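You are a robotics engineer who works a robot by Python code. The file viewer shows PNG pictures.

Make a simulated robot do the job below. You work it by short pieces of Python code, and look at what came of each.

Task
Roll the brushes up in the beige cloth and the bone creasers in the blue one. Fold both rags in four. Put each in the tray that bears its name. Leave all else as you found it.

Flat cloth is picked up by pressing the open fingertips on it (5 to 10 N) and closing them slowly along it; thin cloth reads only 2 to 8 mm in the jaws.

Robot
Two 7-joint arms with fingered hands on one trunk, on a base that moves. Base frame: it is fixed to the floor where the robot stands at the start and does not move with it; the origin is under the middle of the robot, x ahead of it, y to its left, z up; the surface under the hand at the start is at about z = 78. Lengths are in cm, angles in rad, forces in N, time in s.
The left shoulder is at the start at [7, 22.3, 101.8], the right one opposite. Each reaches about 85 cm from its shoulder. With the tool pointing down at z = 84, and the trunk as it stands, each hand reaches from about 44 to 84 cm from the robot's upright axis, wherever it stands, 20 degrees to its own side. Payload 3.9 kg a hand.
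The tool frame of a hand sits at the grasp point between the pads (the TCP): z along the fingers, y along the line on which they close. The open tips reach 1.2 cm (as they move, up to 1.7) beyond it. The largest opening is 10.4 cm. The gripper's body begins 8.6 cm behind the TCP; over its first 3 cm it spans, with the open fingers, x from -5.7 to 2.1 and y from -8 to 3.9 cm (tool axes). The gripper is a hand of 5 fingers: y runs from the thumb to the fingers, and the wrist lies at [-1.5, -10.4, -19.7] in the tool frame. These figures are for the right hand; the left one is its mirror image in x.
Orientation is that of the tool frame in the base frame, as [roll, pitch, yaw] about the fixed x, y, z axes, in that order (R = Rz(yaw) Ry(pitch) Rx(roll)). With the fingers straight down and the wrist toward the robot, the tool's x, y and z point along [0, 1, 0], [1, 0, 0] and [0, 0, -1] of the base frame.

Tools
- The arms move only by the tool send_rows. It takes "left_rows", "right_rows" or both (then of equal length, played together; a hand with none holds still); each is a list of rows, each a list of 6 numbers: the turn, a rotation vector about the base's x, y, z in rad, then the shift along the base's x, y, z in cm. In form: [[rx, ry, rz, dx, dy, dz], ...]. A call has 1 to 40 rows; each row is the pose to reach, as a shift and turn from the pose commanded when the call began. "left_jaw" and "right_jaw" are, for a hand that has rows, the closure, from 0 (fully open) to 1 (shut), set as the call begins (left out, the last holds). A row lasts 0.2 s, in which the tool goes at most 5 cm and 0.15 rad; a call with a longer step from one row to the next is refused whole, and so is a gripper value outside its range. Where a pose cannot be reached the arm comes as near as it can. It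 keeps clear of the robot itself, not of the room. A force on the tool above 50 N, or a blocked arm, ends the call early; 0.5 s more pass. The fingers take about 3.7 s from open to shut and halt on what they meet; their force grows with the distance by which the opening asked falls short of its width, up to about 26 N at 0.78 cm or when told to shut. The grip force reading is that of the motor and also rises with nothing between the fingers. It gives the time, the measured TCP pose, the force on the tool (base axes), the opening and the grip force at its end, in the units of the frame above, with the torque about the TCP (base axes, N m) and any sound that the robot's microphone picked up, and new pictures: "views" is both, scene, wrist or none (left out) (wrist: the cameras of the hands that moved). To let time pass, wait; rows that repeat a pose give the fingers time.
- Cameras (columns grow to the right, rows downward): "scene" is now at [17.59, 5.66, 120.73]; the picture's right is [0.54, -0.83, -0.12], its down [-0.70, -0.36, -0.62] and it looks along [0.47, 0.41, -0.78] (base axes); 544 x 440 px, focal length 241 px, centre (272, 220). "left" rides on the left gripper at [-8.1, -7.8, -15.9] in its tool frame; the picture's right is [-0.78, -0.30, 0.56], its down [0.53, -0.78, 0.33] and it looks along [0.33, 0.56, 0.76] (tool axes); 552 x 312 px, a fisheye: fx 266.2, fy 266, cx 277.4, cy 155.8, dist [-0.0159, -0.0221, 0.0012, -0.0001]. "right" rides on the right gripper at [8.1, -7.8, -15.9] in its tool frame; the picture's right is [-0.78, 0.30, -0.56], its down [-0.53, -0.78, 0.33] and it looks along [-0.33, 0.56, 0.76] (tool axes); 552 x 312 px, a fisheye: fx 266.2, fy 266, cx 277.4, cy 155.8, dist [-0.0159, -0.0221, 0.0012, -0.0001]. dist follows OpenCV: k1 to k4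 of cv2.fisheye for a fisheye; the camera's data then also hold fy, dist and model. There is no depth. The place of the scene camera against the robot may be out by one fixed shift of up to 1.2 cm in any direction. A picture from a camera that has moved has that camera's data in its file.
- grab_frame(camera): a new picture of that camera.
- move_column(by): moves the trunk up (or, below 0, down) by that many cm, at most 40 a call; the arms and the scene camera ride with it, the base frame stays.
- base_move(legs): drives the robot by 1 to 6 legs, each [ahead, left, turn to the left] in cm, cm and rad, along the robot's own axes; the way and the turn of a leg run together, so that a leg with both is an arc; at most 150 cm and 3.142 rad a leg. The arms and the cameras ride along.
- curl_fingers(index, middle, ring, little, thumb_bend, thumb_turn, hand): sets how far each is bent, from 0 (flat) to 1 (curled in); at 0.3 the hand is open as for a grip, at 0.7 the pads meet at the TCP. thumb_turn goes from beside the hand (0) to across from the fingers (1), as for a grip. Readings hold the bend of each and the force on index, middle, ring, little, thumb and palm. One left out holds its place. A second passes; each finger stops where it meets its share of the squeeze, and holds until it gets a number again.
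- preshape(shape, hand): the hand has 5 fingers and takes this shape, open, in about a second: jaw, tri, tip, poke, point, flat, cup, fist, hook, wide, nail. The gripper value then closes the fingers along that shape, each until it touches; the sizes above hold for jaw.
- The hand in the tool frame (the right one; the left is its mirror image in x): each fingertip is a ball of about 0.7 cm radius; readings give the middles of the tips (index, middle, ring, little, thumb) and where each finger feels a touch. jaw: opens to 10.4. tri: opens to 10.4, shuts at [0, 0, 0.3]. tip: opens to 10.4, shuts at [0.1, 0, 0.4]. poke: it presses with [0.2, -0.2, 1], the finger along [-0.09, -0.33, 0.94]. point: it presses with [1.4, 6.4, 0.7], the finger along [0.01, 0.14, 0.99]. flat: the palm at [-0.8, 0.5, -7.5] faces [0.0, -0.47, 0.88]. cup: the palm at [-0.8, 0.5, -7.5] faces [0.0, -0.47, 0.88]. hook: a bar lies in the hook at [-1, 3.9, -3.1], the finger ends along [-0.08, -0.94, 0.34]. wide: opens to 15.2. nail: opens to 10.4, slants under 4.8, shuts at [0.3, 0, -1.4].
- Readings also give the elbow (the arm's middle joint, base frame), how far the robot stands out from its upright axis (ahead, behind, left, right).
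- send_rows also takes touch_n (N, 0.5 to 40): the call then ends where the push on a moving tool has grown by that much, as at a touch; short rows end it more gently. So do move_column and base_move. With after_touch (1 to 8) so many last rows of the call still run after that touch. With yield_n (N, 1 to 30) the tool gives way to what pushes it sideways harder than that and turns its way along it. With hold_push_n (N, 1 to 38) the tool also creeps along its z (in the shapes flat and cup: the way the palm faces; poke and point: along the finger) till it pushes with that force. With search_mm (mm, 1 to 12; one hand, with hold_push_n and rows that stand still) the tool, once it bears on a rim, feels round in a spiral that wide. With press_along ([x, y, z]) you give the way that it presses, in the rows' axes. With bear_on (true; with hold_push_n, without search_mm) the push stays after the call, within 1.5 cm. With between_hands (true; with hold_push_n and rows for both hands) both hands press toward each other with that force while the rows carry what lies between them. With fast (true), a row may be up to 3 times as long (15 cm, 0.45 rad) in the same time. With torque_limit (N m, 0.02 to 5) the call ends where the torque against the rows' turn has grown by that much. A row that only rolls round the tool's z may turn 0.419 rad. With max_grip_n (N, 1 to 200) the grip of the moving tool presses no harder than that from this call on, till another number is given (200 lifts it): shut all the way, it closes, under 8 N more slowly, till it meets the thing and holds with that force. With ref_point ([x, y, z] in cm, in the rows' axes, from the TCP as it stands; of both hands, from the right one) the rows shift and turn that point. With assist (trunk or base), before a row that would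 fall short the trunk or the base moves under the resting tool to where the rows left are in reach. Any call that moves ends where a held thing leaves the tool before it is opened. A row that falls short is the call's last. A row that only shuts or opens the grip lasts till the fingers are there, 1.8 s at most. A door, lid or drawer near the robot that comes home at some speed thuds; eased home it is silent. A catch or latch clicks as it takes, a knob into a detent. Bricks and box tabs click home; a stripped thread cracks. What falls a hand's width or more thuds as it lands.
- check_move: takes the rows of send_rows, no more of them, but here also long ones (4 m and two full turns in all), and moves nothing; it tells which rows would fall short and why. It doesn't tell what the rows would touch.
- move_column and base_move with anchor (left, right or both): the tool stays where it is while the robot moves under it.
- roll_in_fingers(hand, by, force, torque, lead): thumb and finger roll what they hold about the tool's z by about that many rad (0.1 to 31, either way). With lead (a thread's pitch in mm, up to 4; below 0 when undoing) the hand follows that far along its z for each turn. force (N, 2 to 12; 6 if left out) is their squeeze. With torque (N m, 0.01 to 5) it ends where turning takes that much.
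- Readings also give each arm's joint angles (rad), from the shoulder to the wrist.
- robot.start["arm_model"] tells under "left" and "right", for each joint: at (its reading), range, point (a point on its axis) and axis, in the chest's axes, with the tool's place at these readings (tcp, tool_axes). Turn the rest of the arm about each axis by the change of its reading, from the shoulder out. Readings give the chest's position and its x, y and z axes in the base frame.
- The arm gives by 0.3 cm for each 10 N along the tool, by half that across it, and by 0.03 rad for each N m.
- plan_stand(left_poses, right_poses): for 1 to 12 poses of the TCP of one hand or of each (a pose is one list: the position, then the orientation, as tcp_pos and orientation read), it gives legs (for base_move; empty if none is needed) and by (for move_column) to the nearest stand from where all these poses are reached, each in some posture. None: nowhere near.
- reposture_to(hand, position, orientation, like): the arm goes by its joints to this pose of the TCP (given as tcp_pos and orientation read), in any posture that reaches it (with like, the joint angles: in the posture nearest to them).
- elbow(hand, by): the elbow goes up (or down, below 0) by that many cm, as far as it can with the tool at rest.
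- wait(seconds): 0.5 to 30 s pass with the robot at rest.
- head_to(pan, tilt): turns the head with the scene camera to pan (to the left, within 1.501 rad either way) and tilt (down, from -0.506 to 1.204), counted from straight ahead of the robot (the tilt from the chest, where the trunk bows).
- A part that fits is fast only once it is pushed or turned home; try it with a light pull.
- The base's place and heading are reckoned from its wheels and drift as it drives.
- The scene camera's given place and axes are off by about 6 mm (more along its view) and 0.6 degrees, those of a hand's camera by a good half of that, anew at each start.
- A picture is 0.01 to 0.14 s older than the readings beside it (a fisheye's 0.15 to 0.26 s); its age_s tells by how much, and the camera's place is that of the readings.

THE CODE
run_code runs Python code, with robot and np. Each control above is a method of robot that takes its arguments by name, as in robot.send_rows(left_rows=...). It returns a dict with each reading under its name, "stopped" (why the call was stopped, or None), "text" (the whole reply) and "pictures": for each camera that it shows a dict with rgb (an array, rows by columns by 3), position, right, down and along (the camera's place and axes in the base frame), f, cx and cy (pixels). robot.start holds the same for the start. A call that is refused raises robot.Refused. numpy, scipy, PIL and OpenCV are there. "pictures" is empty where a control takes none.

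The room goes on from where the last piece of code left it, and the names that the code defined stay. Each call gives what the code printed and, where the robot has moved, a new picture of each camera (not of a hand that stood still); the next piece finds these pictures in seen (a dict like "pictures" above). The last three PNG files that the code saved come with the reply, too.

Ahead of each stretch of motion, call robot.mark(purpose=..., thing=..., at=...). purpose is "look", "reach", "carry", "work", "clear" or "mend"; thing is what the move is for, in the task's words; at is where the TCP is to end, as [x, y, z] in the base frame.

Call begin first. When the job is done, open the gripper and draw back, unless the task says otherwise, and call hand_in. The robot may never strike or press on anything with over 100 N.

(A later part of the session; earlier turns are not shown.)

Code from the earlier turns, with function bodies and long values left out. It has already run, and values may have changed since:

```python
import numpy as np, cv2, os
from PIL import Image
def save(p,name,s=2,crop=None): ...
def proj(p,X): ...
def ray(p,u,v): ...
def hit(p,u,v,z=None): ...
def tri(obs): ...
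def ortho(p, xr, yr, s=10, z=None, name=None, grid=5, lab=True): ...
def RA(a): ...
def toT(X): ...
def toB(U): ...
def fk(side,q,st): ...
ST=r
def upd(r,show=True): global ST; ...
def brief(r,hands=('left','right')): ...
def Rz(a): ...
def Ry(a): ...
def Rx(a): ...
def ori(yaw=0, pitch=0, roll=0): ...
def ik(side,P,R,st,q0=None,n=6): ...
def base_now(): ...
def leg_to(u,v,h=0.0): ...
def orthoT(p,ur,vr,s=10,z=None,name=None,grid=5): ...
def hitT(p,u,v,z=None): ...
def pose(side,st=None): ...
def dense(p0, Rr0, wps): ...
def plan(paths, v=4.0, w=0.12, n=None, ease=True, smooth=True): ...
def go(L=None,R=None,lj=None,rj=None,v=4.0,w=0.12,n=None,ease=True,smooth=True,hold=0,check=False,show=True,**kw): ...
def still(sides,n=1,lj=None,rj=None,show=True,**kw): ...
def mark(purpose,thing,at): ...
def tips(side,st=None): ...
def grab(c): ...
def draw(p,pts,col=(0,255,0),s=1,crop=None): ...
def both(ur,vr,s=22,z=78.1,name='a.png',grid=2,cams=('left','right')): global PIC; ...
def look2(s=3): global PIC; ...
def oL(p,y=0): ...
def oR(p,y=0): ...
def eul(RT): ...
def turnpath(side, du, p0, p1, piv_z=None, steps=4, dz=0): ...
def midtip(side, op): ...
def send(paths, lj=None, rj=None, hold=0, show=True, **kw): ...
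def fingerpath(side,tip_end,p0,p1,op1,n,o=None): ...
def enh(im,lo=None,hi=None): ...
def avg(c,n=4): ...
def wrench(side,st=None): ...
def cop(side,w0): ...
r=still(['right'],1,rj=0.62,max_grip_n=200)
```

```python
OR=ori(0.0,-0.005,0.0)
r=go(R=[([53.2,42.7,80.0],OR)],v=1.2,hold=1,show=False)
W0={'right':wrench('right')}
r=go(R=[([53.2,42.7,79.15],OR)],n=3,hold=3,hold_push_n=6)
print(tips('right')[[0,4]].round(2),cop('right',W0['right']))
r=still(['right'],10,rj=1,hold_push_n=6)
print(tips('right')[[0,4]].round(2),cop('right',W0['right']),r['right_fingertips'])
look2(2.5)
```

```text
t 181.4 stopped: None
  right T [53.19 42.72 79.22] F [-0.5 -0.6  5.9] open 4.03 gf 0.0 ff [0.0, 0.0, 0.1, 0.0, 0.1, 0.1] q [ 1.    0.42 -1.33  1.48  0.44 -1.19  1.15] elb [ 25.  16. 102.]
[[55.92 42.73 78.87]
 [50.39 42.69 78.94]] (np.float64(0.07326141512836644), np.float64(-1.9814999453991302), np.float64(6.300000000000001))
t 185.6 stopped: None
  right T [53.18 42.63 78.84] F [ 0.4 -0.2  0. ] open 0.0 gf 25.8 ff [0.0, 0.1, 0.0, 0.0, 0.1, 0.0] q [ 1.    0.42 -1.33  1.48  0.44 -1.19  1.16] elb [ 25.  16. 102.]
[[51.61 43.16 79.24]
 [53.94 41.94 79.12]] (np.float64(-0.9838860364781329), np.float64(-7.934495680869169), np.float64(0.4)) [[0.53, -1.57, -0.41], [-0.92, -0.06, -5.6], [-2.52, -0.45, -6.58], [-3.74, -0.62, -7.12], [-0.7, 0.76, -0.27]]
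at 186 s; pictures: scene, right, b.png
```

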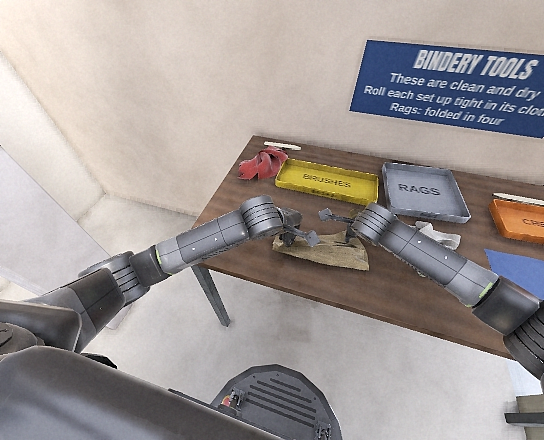

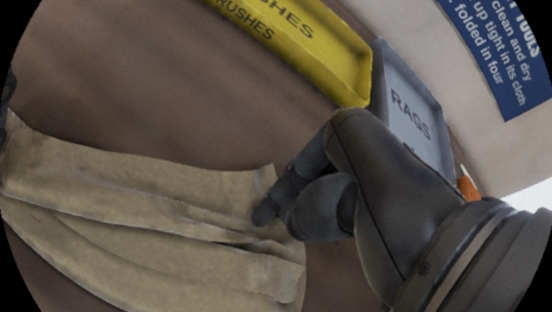

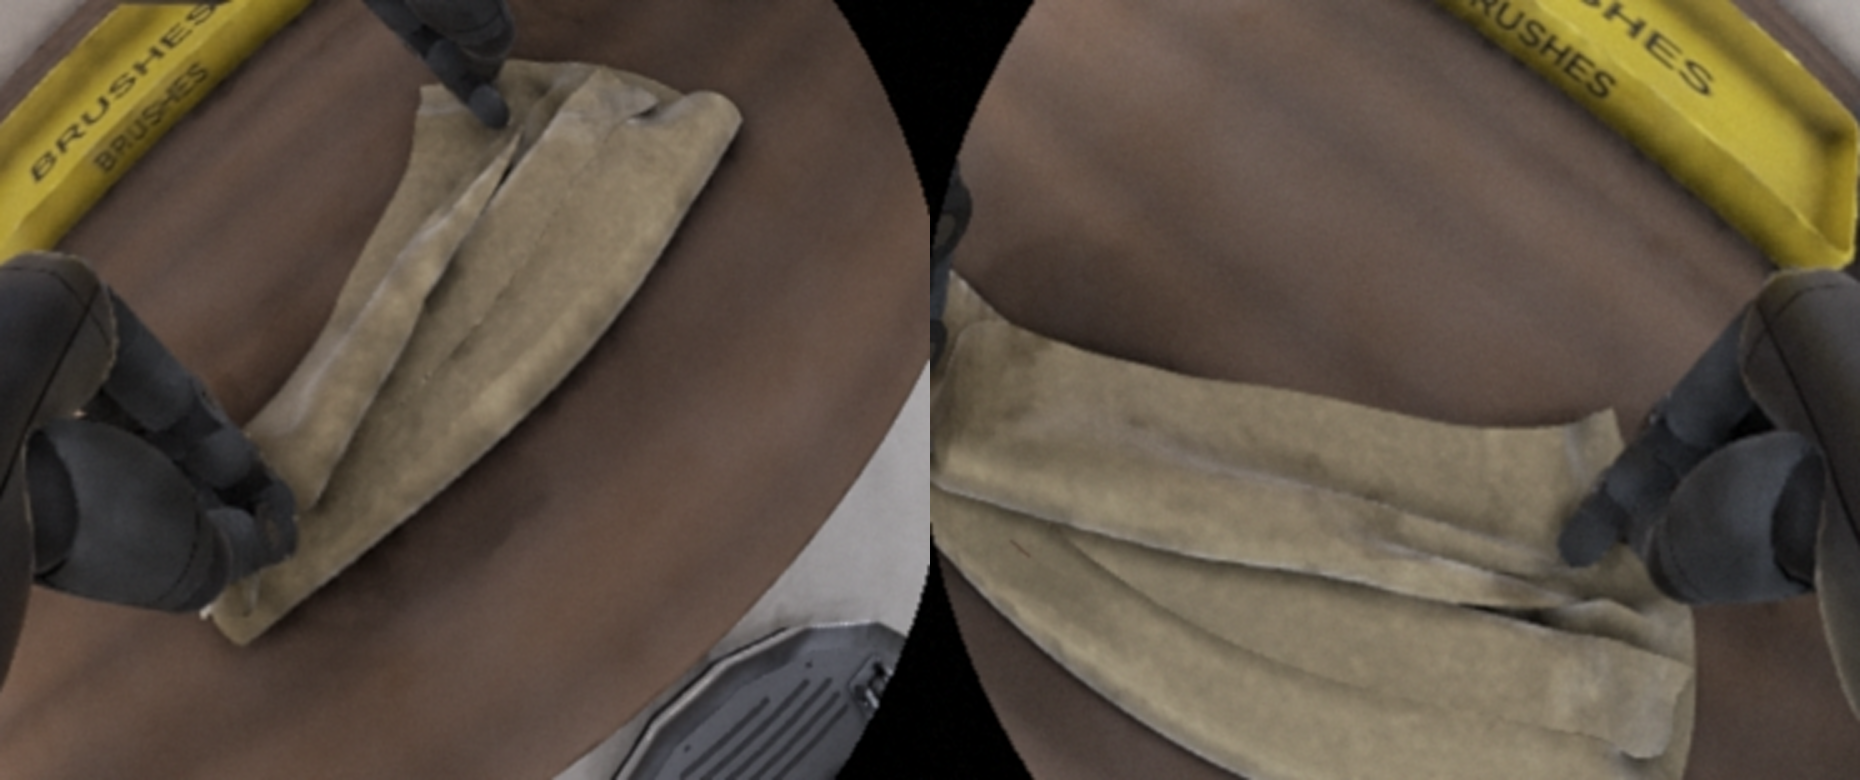

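```python
r=go(R=[([53.2,42.7,83.0],OR)],v=1.5,rj=0.6,show=False)
r=upd(robot.preshape(shape='jaw',hand='right'),False)
r=still(['right'],1,rj=1,max_grip_n=12);r=still(['right'],1,rj=1,max_grip_n=12)
print(r['right_fingertips'],r['right_bend'])
r=upd(robot.curl_fingers(index=0.8,middle=0.8,thumb_bend=0.8,hand='right'))
print(r['right_fingertips'],r['right_bend'])
r=upd(robot.wait(seconds=1))
print(r['right_fingertips'],r['right_bend'])
save(grab('right'),'a.png',6,(200,100,400,280))
```

```text
t 194.2 stopped: None
  right T [53.19 42.71 82.97] F [ 0.4 -0.2 -0.4] open 0.0 gf 9.8 ff [0.0, 0.0, 0.0, 0.1, 0.0, 0.0] q [ 1.04  0.44 -1.29  1.56  0.49 -1.28  1.13] elb [ 26.  16. 103.]
t 194.9 stopped: None
  right T [53.19 42.71 82.98] F [ 0.3 -0.2 -0.3] open 0.0 gf 3.2 ff [0.0, 0.0, 0.0, 0.0, 0.0, 0.0] q [ 1.04  0.44 -1.29  1.56  0.49 -1.28  1.13] elb [ 26.  16. 103.]
[[0.55, 0.46, 0.36], [-1.15, 0.21, 0.26], [-2.71, 0.4, 0.12], [-4.34, 0.6, -1.19], [0.05, -0.58, 0.21]] [0.7, 0.71, 0.71, 0.71, 0.71, 1.0]
t 196.2 stopped: None
  left T [44.01 58.75 82.63] F [ 0.1 -0.   0.2] open 0.0 gf 14.8 ff [0.0, 0.0, 0.0, 0.1, 0.0, 0.0] q [ 0.6   0.49 -0.87  1.92  0.36 -1.37  0.78] elb [17. 87. 95.]
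  right T [53.19 42.71 82.97] F [ 0.3 -0.3 -0.3] open 0.0 gf 0.1 ff [0.0, 0.0, 0.0, 0.1, 0.0, 0.0] q [ 1.04  0.44 -1.29  1.56  0.49 -1.28  1.13] elb [ 26.  16. 103.]
[[0.79, 1.25, 0.58], [-1.13, -0.31, -0.26], [-2.71, 0.4, 0.12], [-4.34, 0.6, -1.19], [0.17, 0.51, -0.17]] [0.64, 0.74, 0.71, 0.71, 0.76, 1.0]
t 197.2 stopped: None
  left T [44.01 58.75 82.62] F [0.  0.1 0.1] open 0.0 gf 15.3 ff [0.1, 0.0, 0.0, 0.0, 0.0, 0.0] q [ 0.6   0.49 -0.87  1.92  0.36 -1.37  0.78] elb [17. 87. 95.]
  right T [53.19 42.71 82.97] F [ 0.2 -0.3 -0.3] open 0.0 gf 0.1 ff [0.1, 0.0, 0.1, 0.0, 0.0, 0.0] q [ 1.04  0.44 -1.29  1.56  0.49 -1.28  1.13] elb [ 26.  16. 103.]
[[0.79, 1.25, 0.58], [-1.03, -0.52, -0.75], [-2.71, 0.4, 0.12], [-4.34, 0.6, -1.19], [0.42, 0.44, -0.24]] [0.63, 0.76, 0.71, 0.71, 0.76, 1.0]
at 197 s; pictures: scene, right, a.png
```

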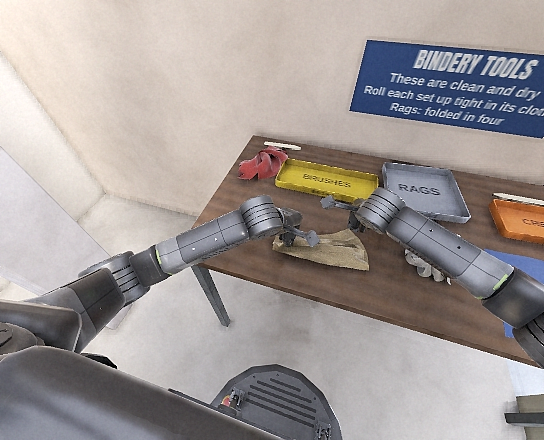

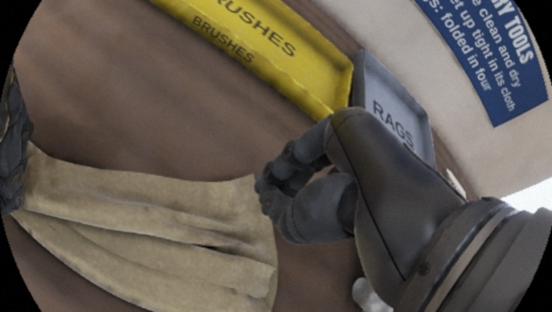

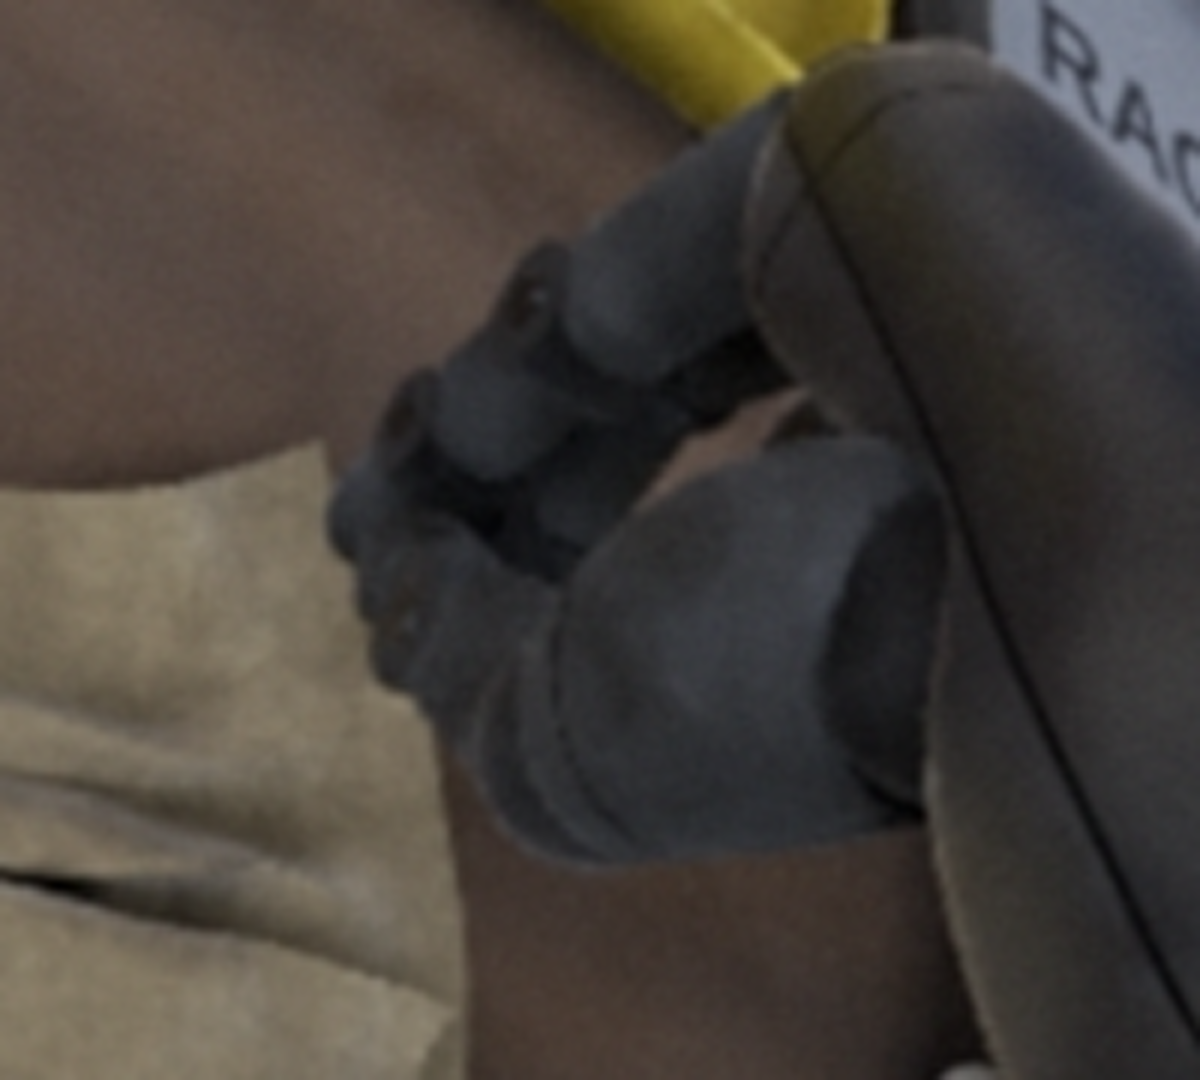

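```python
PL=avg('left',2);PR=avg('right',2);PS=avg('scene',2)
rows=[]
for z in (78.2,79.2,80.2):
    rows.append(np.hstack([orthoT(p,(40,60),(36,66),20,z=z,grid=2) for p in (PL,PR,PS)]))
Image.fromarray(np.vstack(rows)).save('a.png')
print(toT(PL['position']),toT(PR['position']),toT(PS['position']))
save(PR,'b.png',5,(0,110,300,312))
```

```text
[34.87333727 52.91706102 98.86      ] [45.16435006 50.99114417 98.82      ] [  6.94127349  52.9206304  138.28      ]
at 197 s; pictures: a.png, b.png
```

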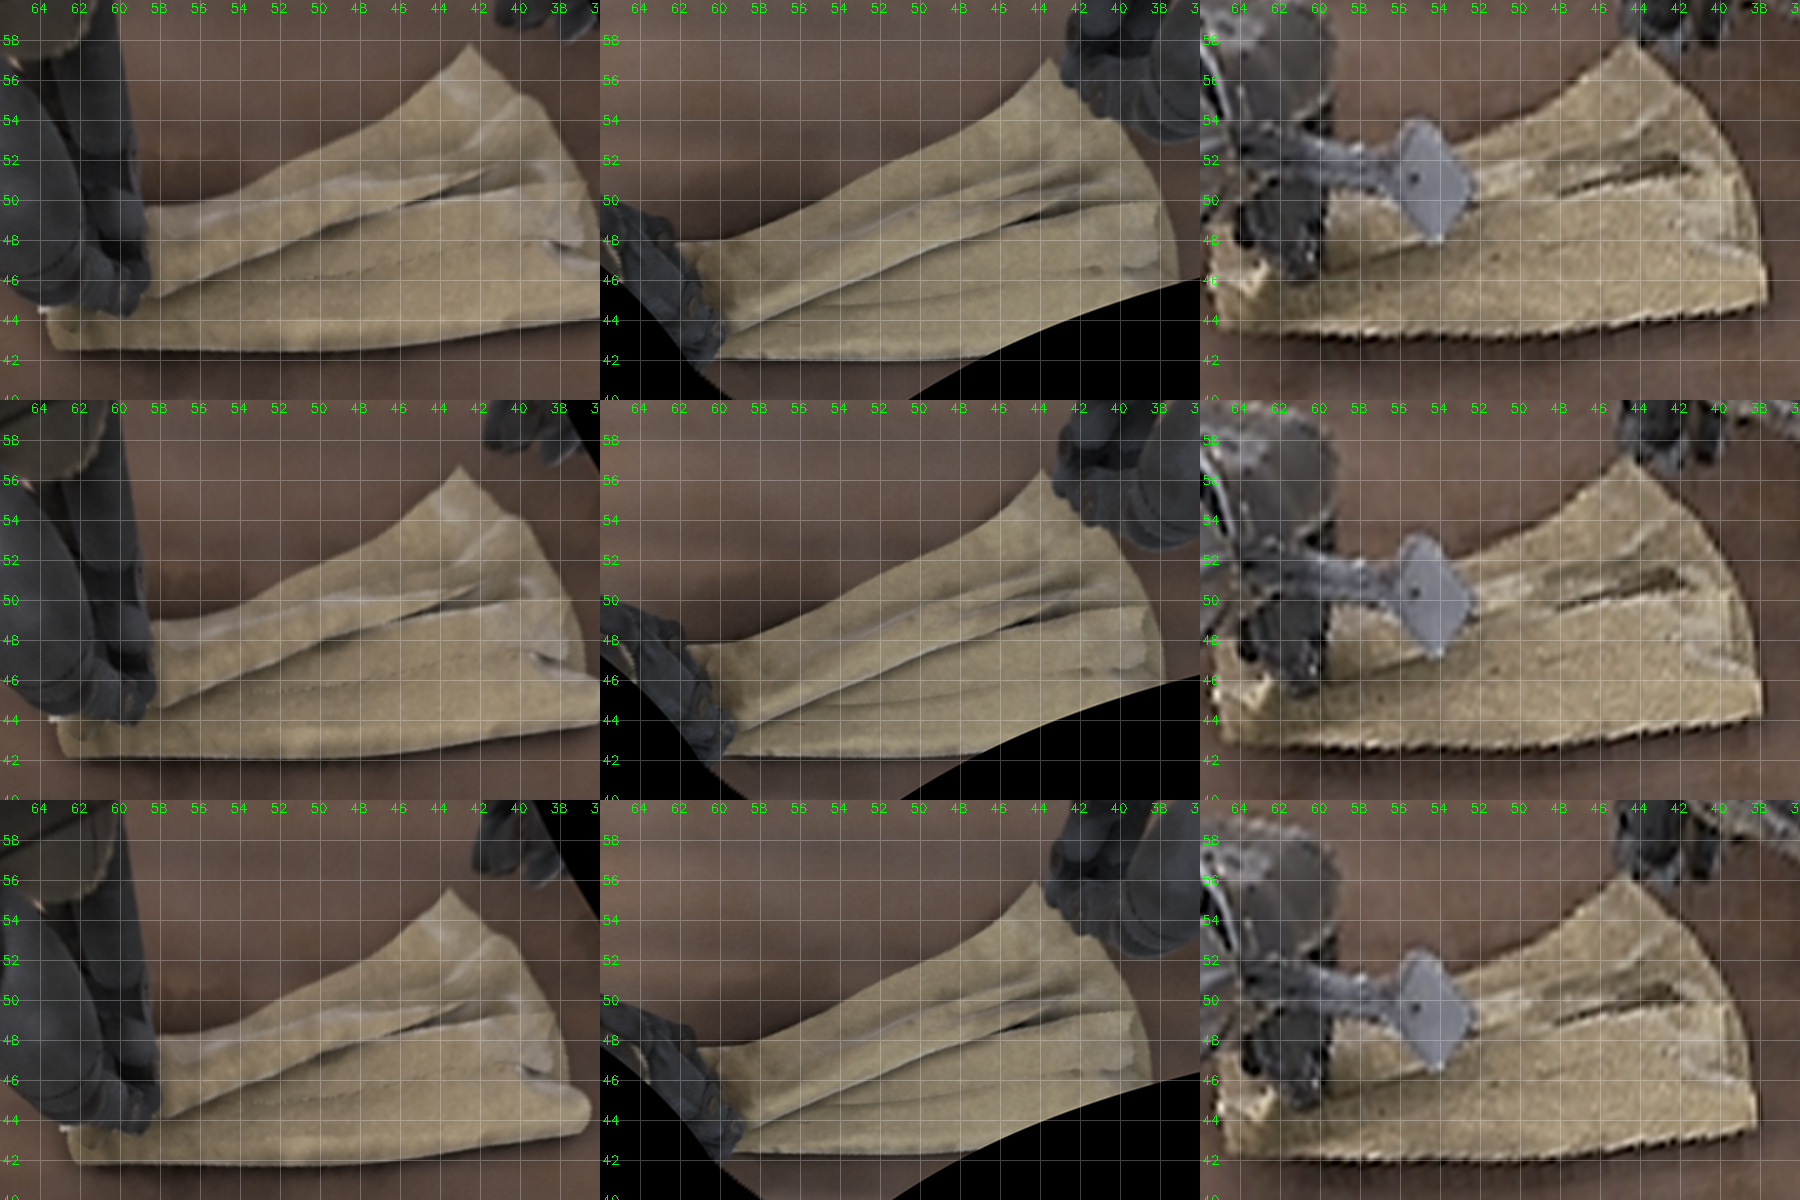

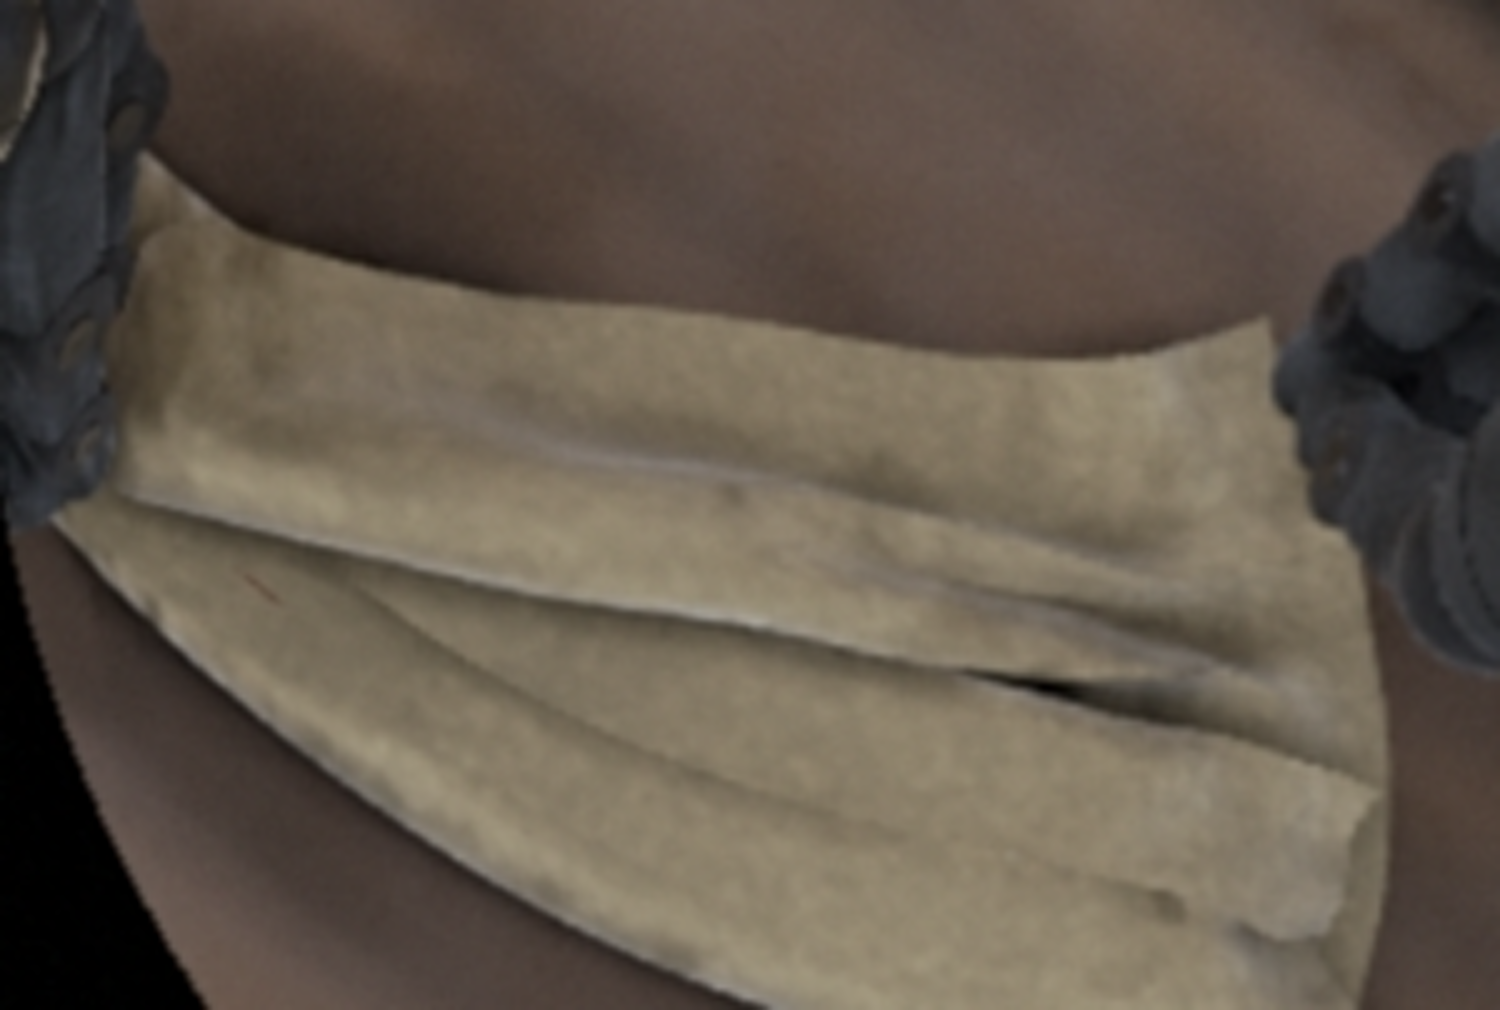

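```python
mark('work','the beige cloth',[45,58.7,83.3])
Lp=[([45.0,58.7,83.3],ori(-0.15,-0.85,-0.04))]
Rp=[([56.5,44,83.5],ori(0.0,0.25,0.12))]
c=go(L=Lp,R=Rp,check=True)
r=go(L=Lp,R=Rp,v=1,w=0.12,rj=0.4)
look2(2.5)
save(grab('scene'),'c.png',8,(240,170,410,300))
```

```text
9 rows: every row is in reach
left fingertips at the last pose, as now bent (base frame): [[30.6, 67.0, 83.0], [30.9, 68.5, 83.1], [30.4, 70.0, 83.1], [29.6, 71.6, 84.2], [30.2, 67.5, 82.4]]
right fingertips at the last pose, as now bent (base frame): [[45.9, 56.6, 82.8], [44.9, 54.5, 84.2], [45.9, 53.1, 83.0], [46.7, 51.5, 84.0], [45.5, 56.1, 83.7]]
t 199.8 stopped: None
  left T [45.04 58.74 83.3 ] F [-0.3  0.1  0.4] open 0.0 gf 15.1 ff [0.0, 0.0, 0.0, 0.0, 0.0, 0.0] q [ 0.08  0.46 -0.76  1.9  -1.03 -0.64  1.43] elb [ 3. 86. 89.]
  right T [56.53 44.   83.49] F [ 0.5 -0.7 -0.2] open 6.37 gf 0.1 ff [0.0, 0.1, 0.0, 0.0, 0.0, 0.0] q [ 1.12  0.3  -1.18  1.18  0.84 -1.24  0.87] elb [ 28.  20. 105.]
at 200 s; pictures: scene, right, left, b.png, c.png
```

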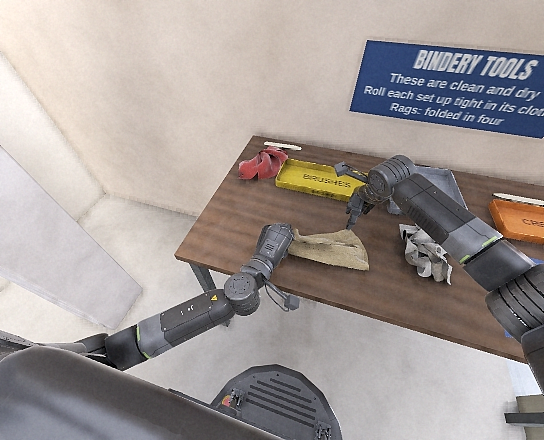

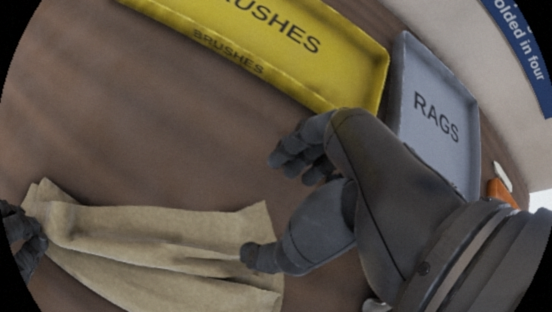

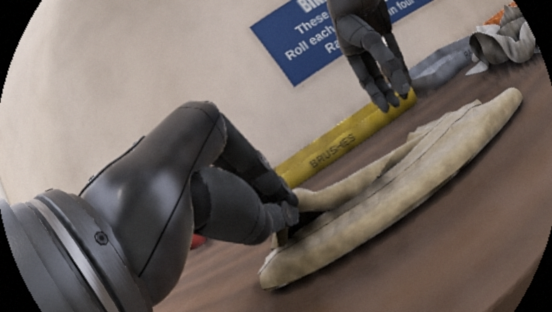

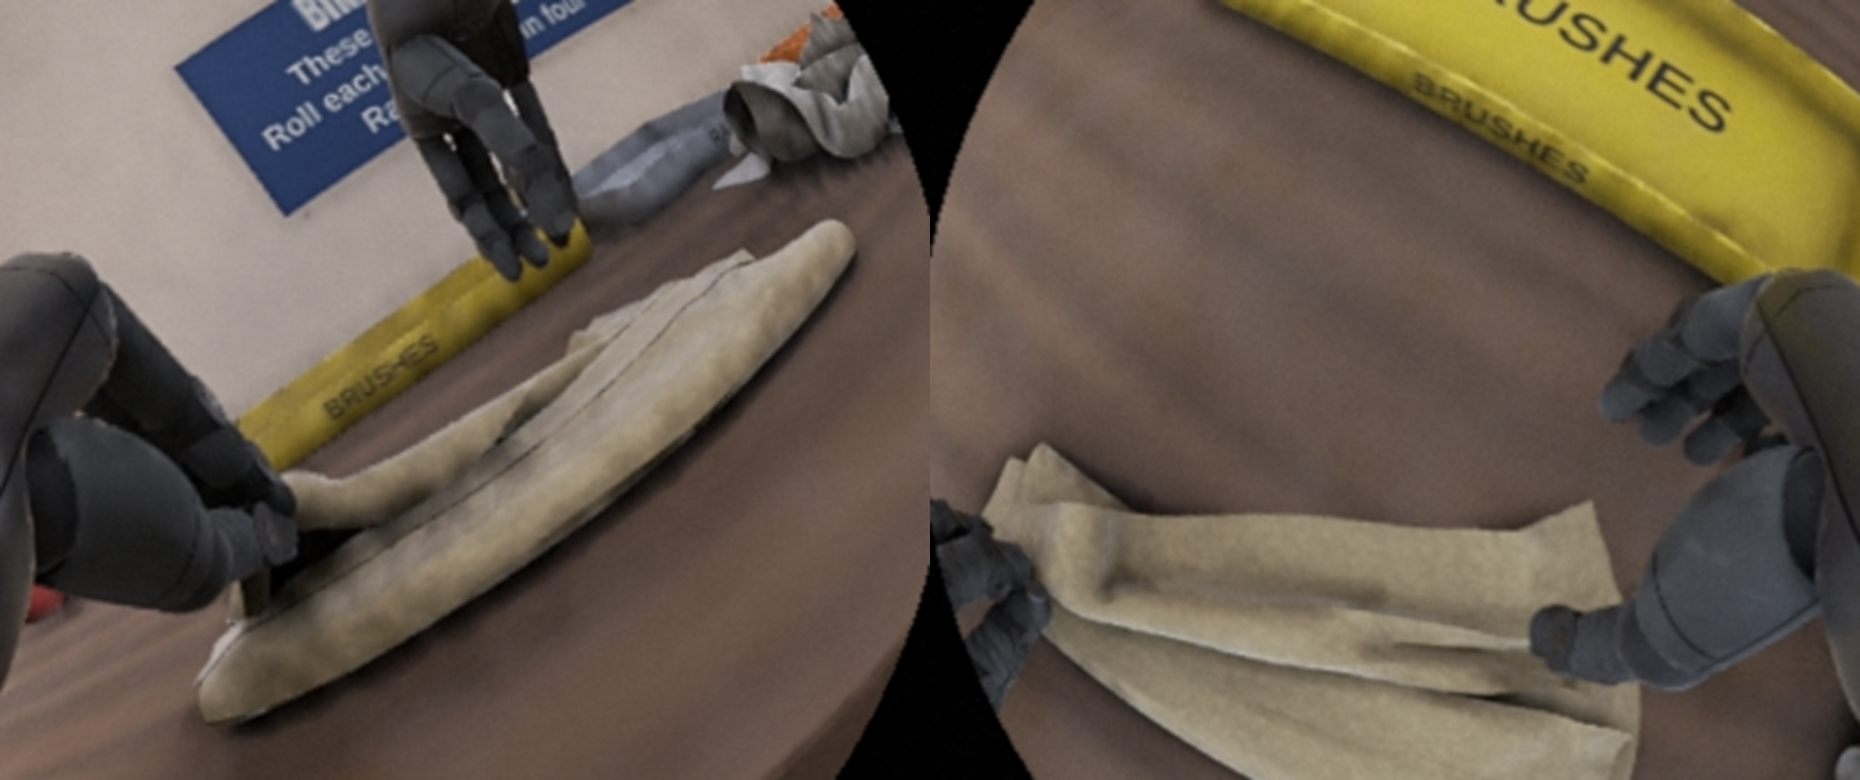

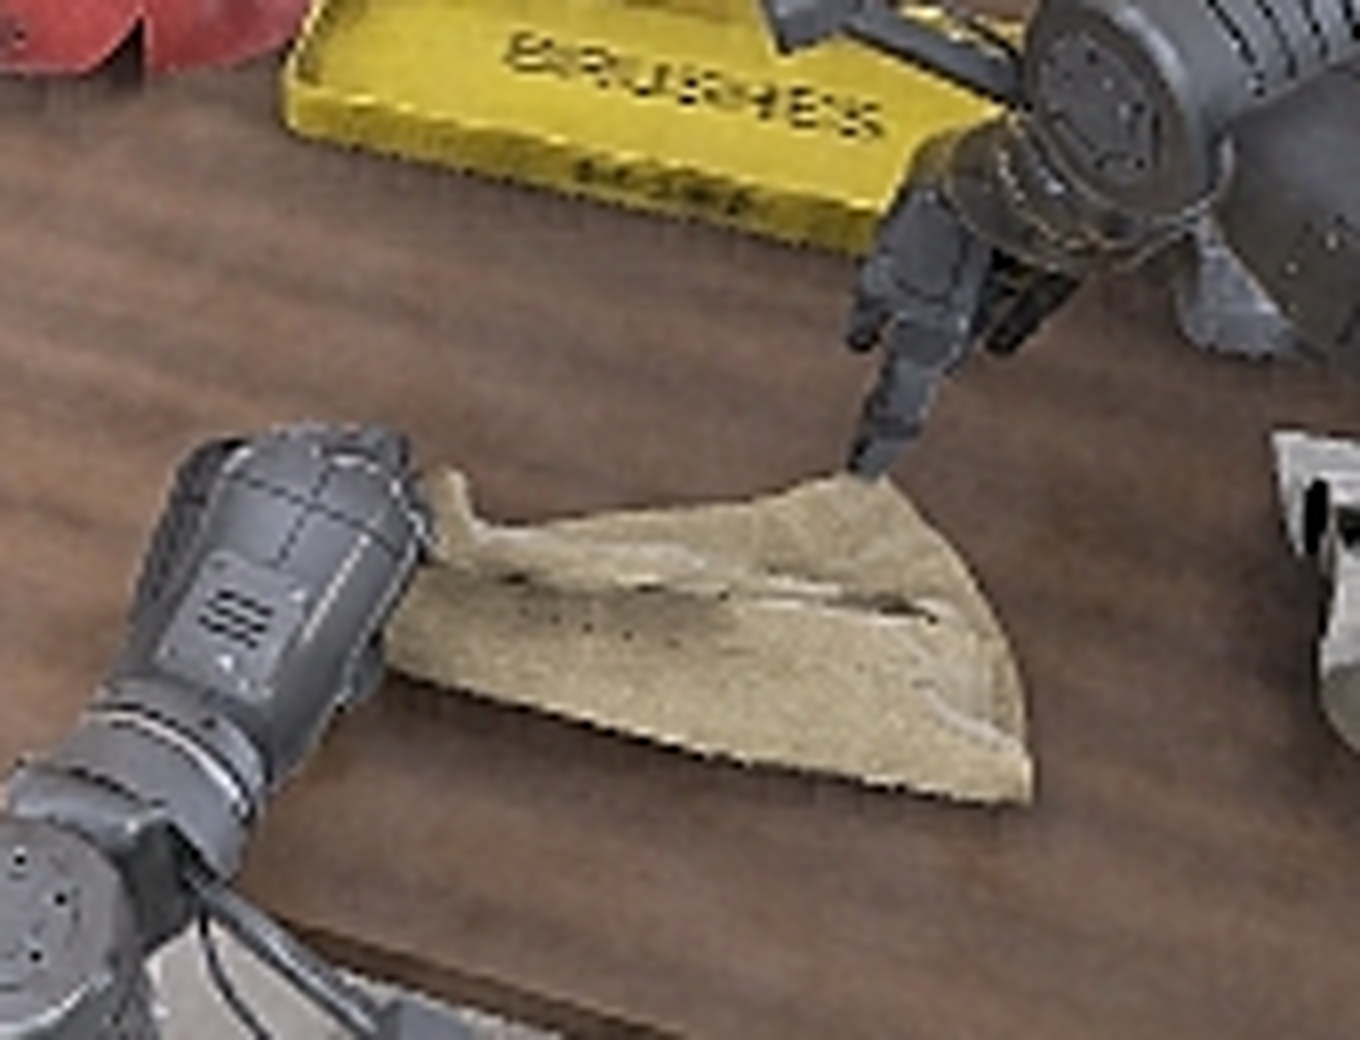

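```python
PR=avg('right',2);PS=avg('scene',2)
rows=[]
for z in (78.2,79.7,81.2):
    rows.append(np.hstack([orthoT(p,(40,60),(36,68),22,z=z,grid=2) for p in (PR,PS)]))
Image.fromarray(np.vstack(rows)).save('a.png')
print(toT(PR['position']),toT(PS['position']))
```

```text
[ 52.98625864  50.19249142 101.7       ] [  6.87308506  52.93645249 138.31      ]
at 200 s; pictures: a.png
```

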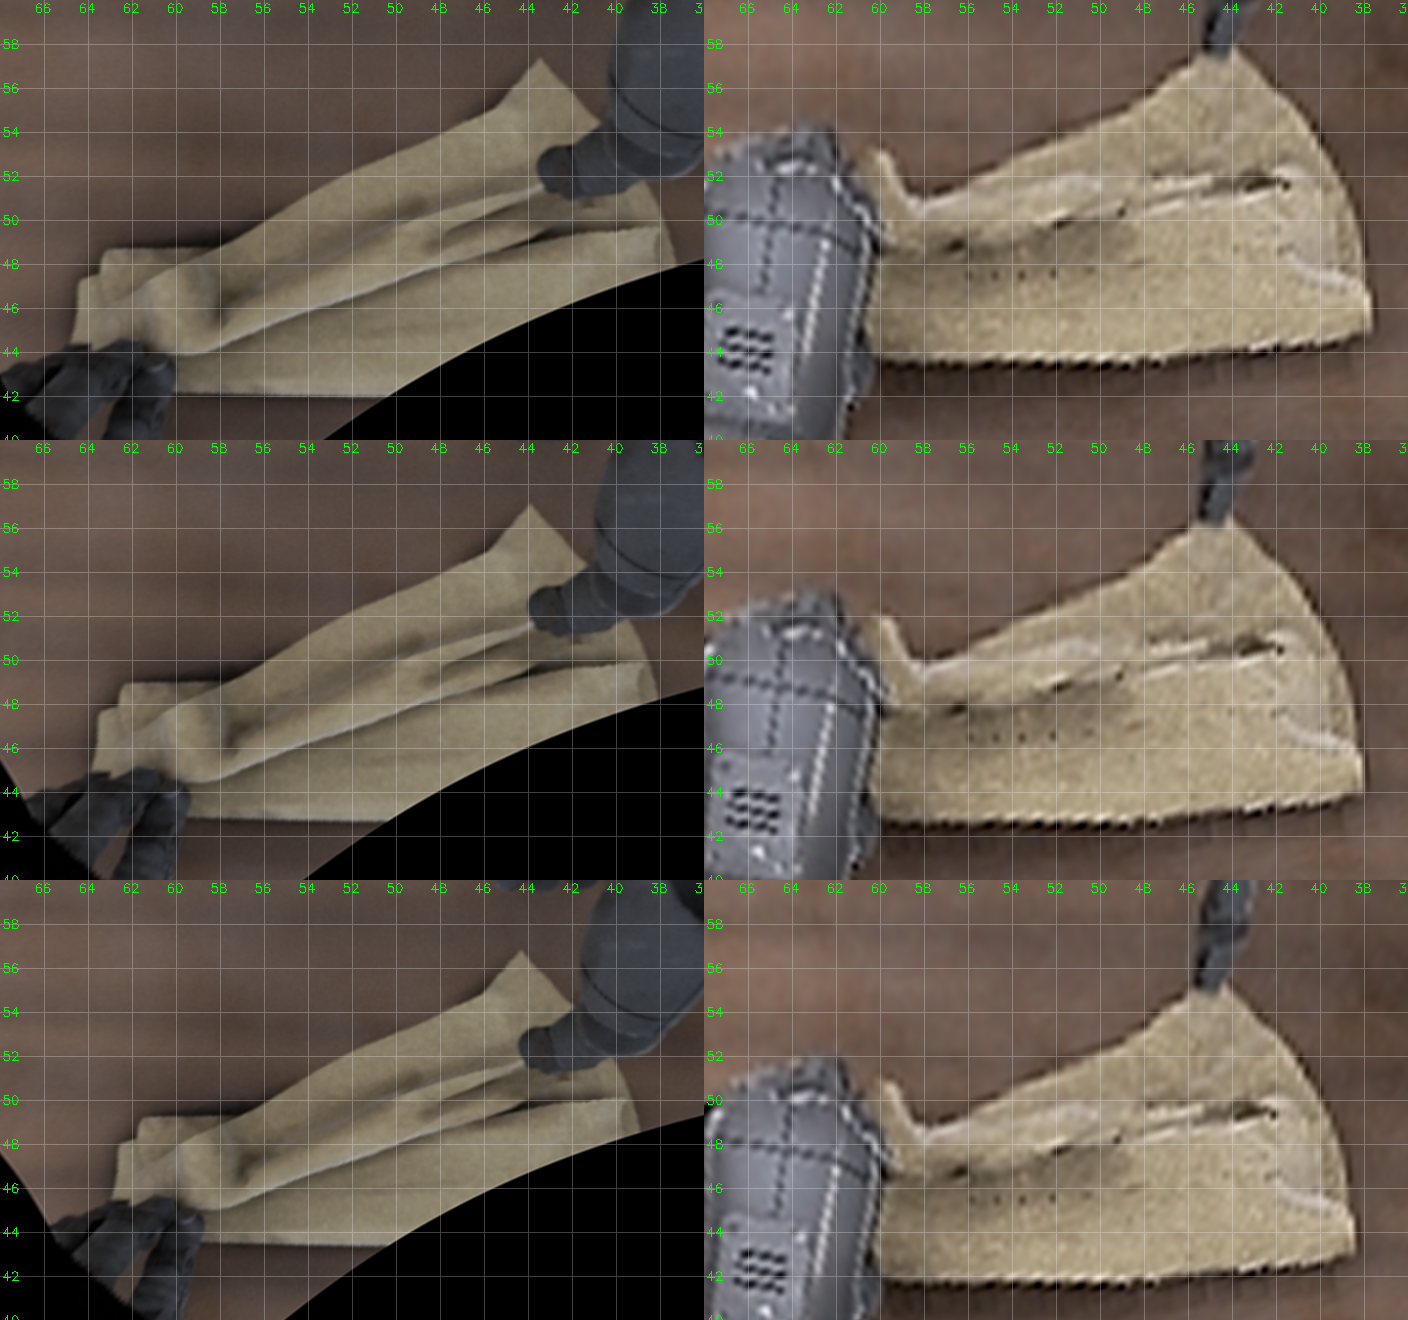

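```python
mark('mend','the beige cloth',[52,58.7,80.8])
OL=ori(-0.2,0,-0.04)
r=go(L=[([47.5,58.7,83.2],ori(-0.18,-0.3,-0.04)),([51.0,58.7,82.0],OL),([52.3,58.7,80.3],OL)],R=[([54,41,85],ori(0.05,0.1,0.1)),([50,38,87],ori(0.1,0,0.1)),([48,37,88],ori(0.1,0,0.1))],v=[1.5,1.2,0.8])
mark('clear','the beige cloth',[50,66,89])
r=go(L=[([52.9,58.7,80.4],OL),([53.5,59.5,83.5],OL),([48,68,89],ori(-0.5,0,-0.05))],v=[0.15,1.2,3],lj=0.45)
both((34,64),(30,70),z=78.5)
```

```text
t 203.2 stopped: None
  left T [52.21 58.64 80.32] F [0.  0.  0.3] open 0.0 gf 15.1 ff [0.0, 0.1, 0.1, 0.1, 0.0, 0.1] q [ 0.73  0.39 -0.89  1.56  0.42 -1.2   0.66] elb [21. 84. 96.]
  right T [47.95 37.02 87.98] F [ 0.4 -0.3 -0.2] open 6.37 gf 0.0 ff [0.0, 0.0, 0.0, 0.0, 0.1, 0.0] q [ 1.    0.74 -1.17  1.9   0.66 -1.24  1.05] elb [ 21.   7. 105.]
t 207.5 stopped: None
  left T [48.06 68.06 89.02] F [0.  0.  0.1] open 5.61 gf 0.1 ff [0.1, 0.0, 0.1, 0.1, 0.0, 0.0] q [ 0.76  0.75 -0.75  1.82  0.93 -1.21  0.26] elb [ 17.  94. 102.]
at 207 s; pictures: scene, right, left, a.png
```

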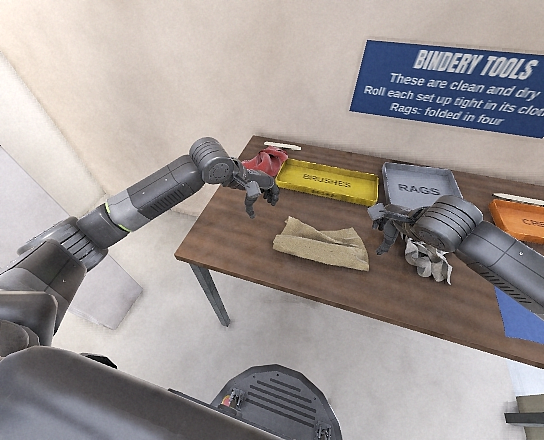

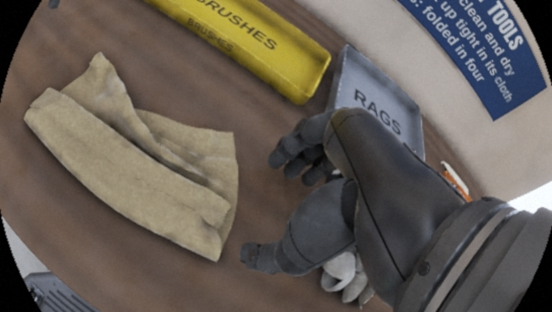

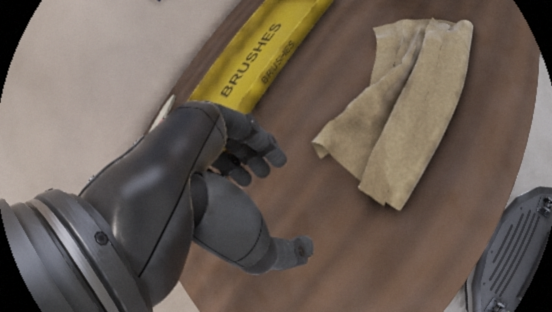

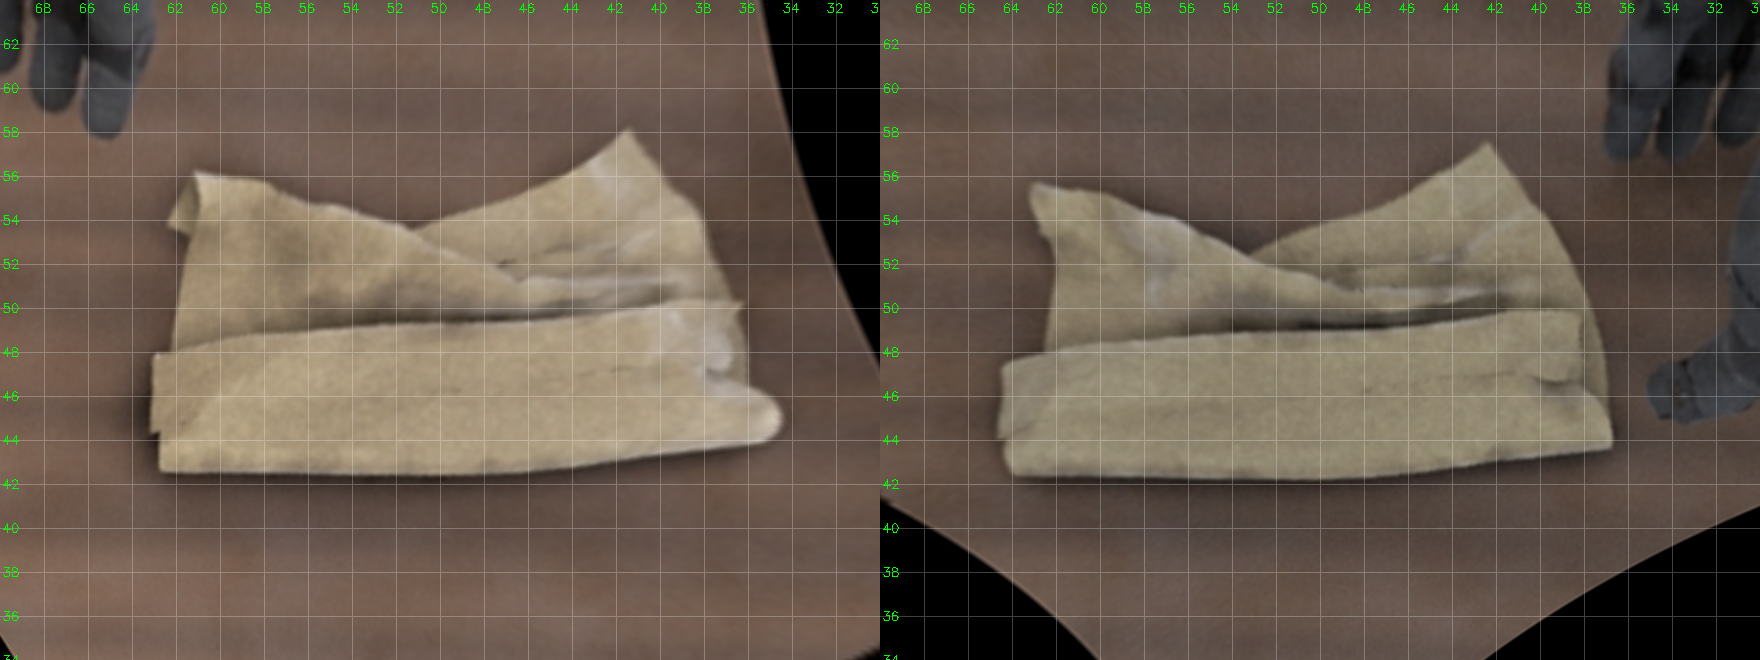

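```python
p=grab('scene'); save(p,'s.png',2)
both((34,66),(28,72),14,79)
look2(2.5)
print(brief(ST) if callable(brief) else '')
```

```text
t 207.5 stopped: None
  left T [48.06 68.06 89.02] F [0.  0.  0.1] open 5.61 gf 0.1 ff [0.1, 0.0, 0.1, 0.1, 0.0, 0.0] q [ 0.76  0.75 -0.75  1.82  0.93 -1.21  0.26] elb [ 17.  94. 102.]
  right T [48.   36.98 88.03] F [ 0.4 -0.1 -0.4] open 6.37 gf 0.1 ff [0.1, 0.0, 0.0, 0.0, 0.1, 0.0] q [ 1.    0.74 -1.17  1.89  0.66 -1.24  1.04] elb [ 21.   7. 105.]
None
at 207 s; pictures: s.png, a.png, b.png
```

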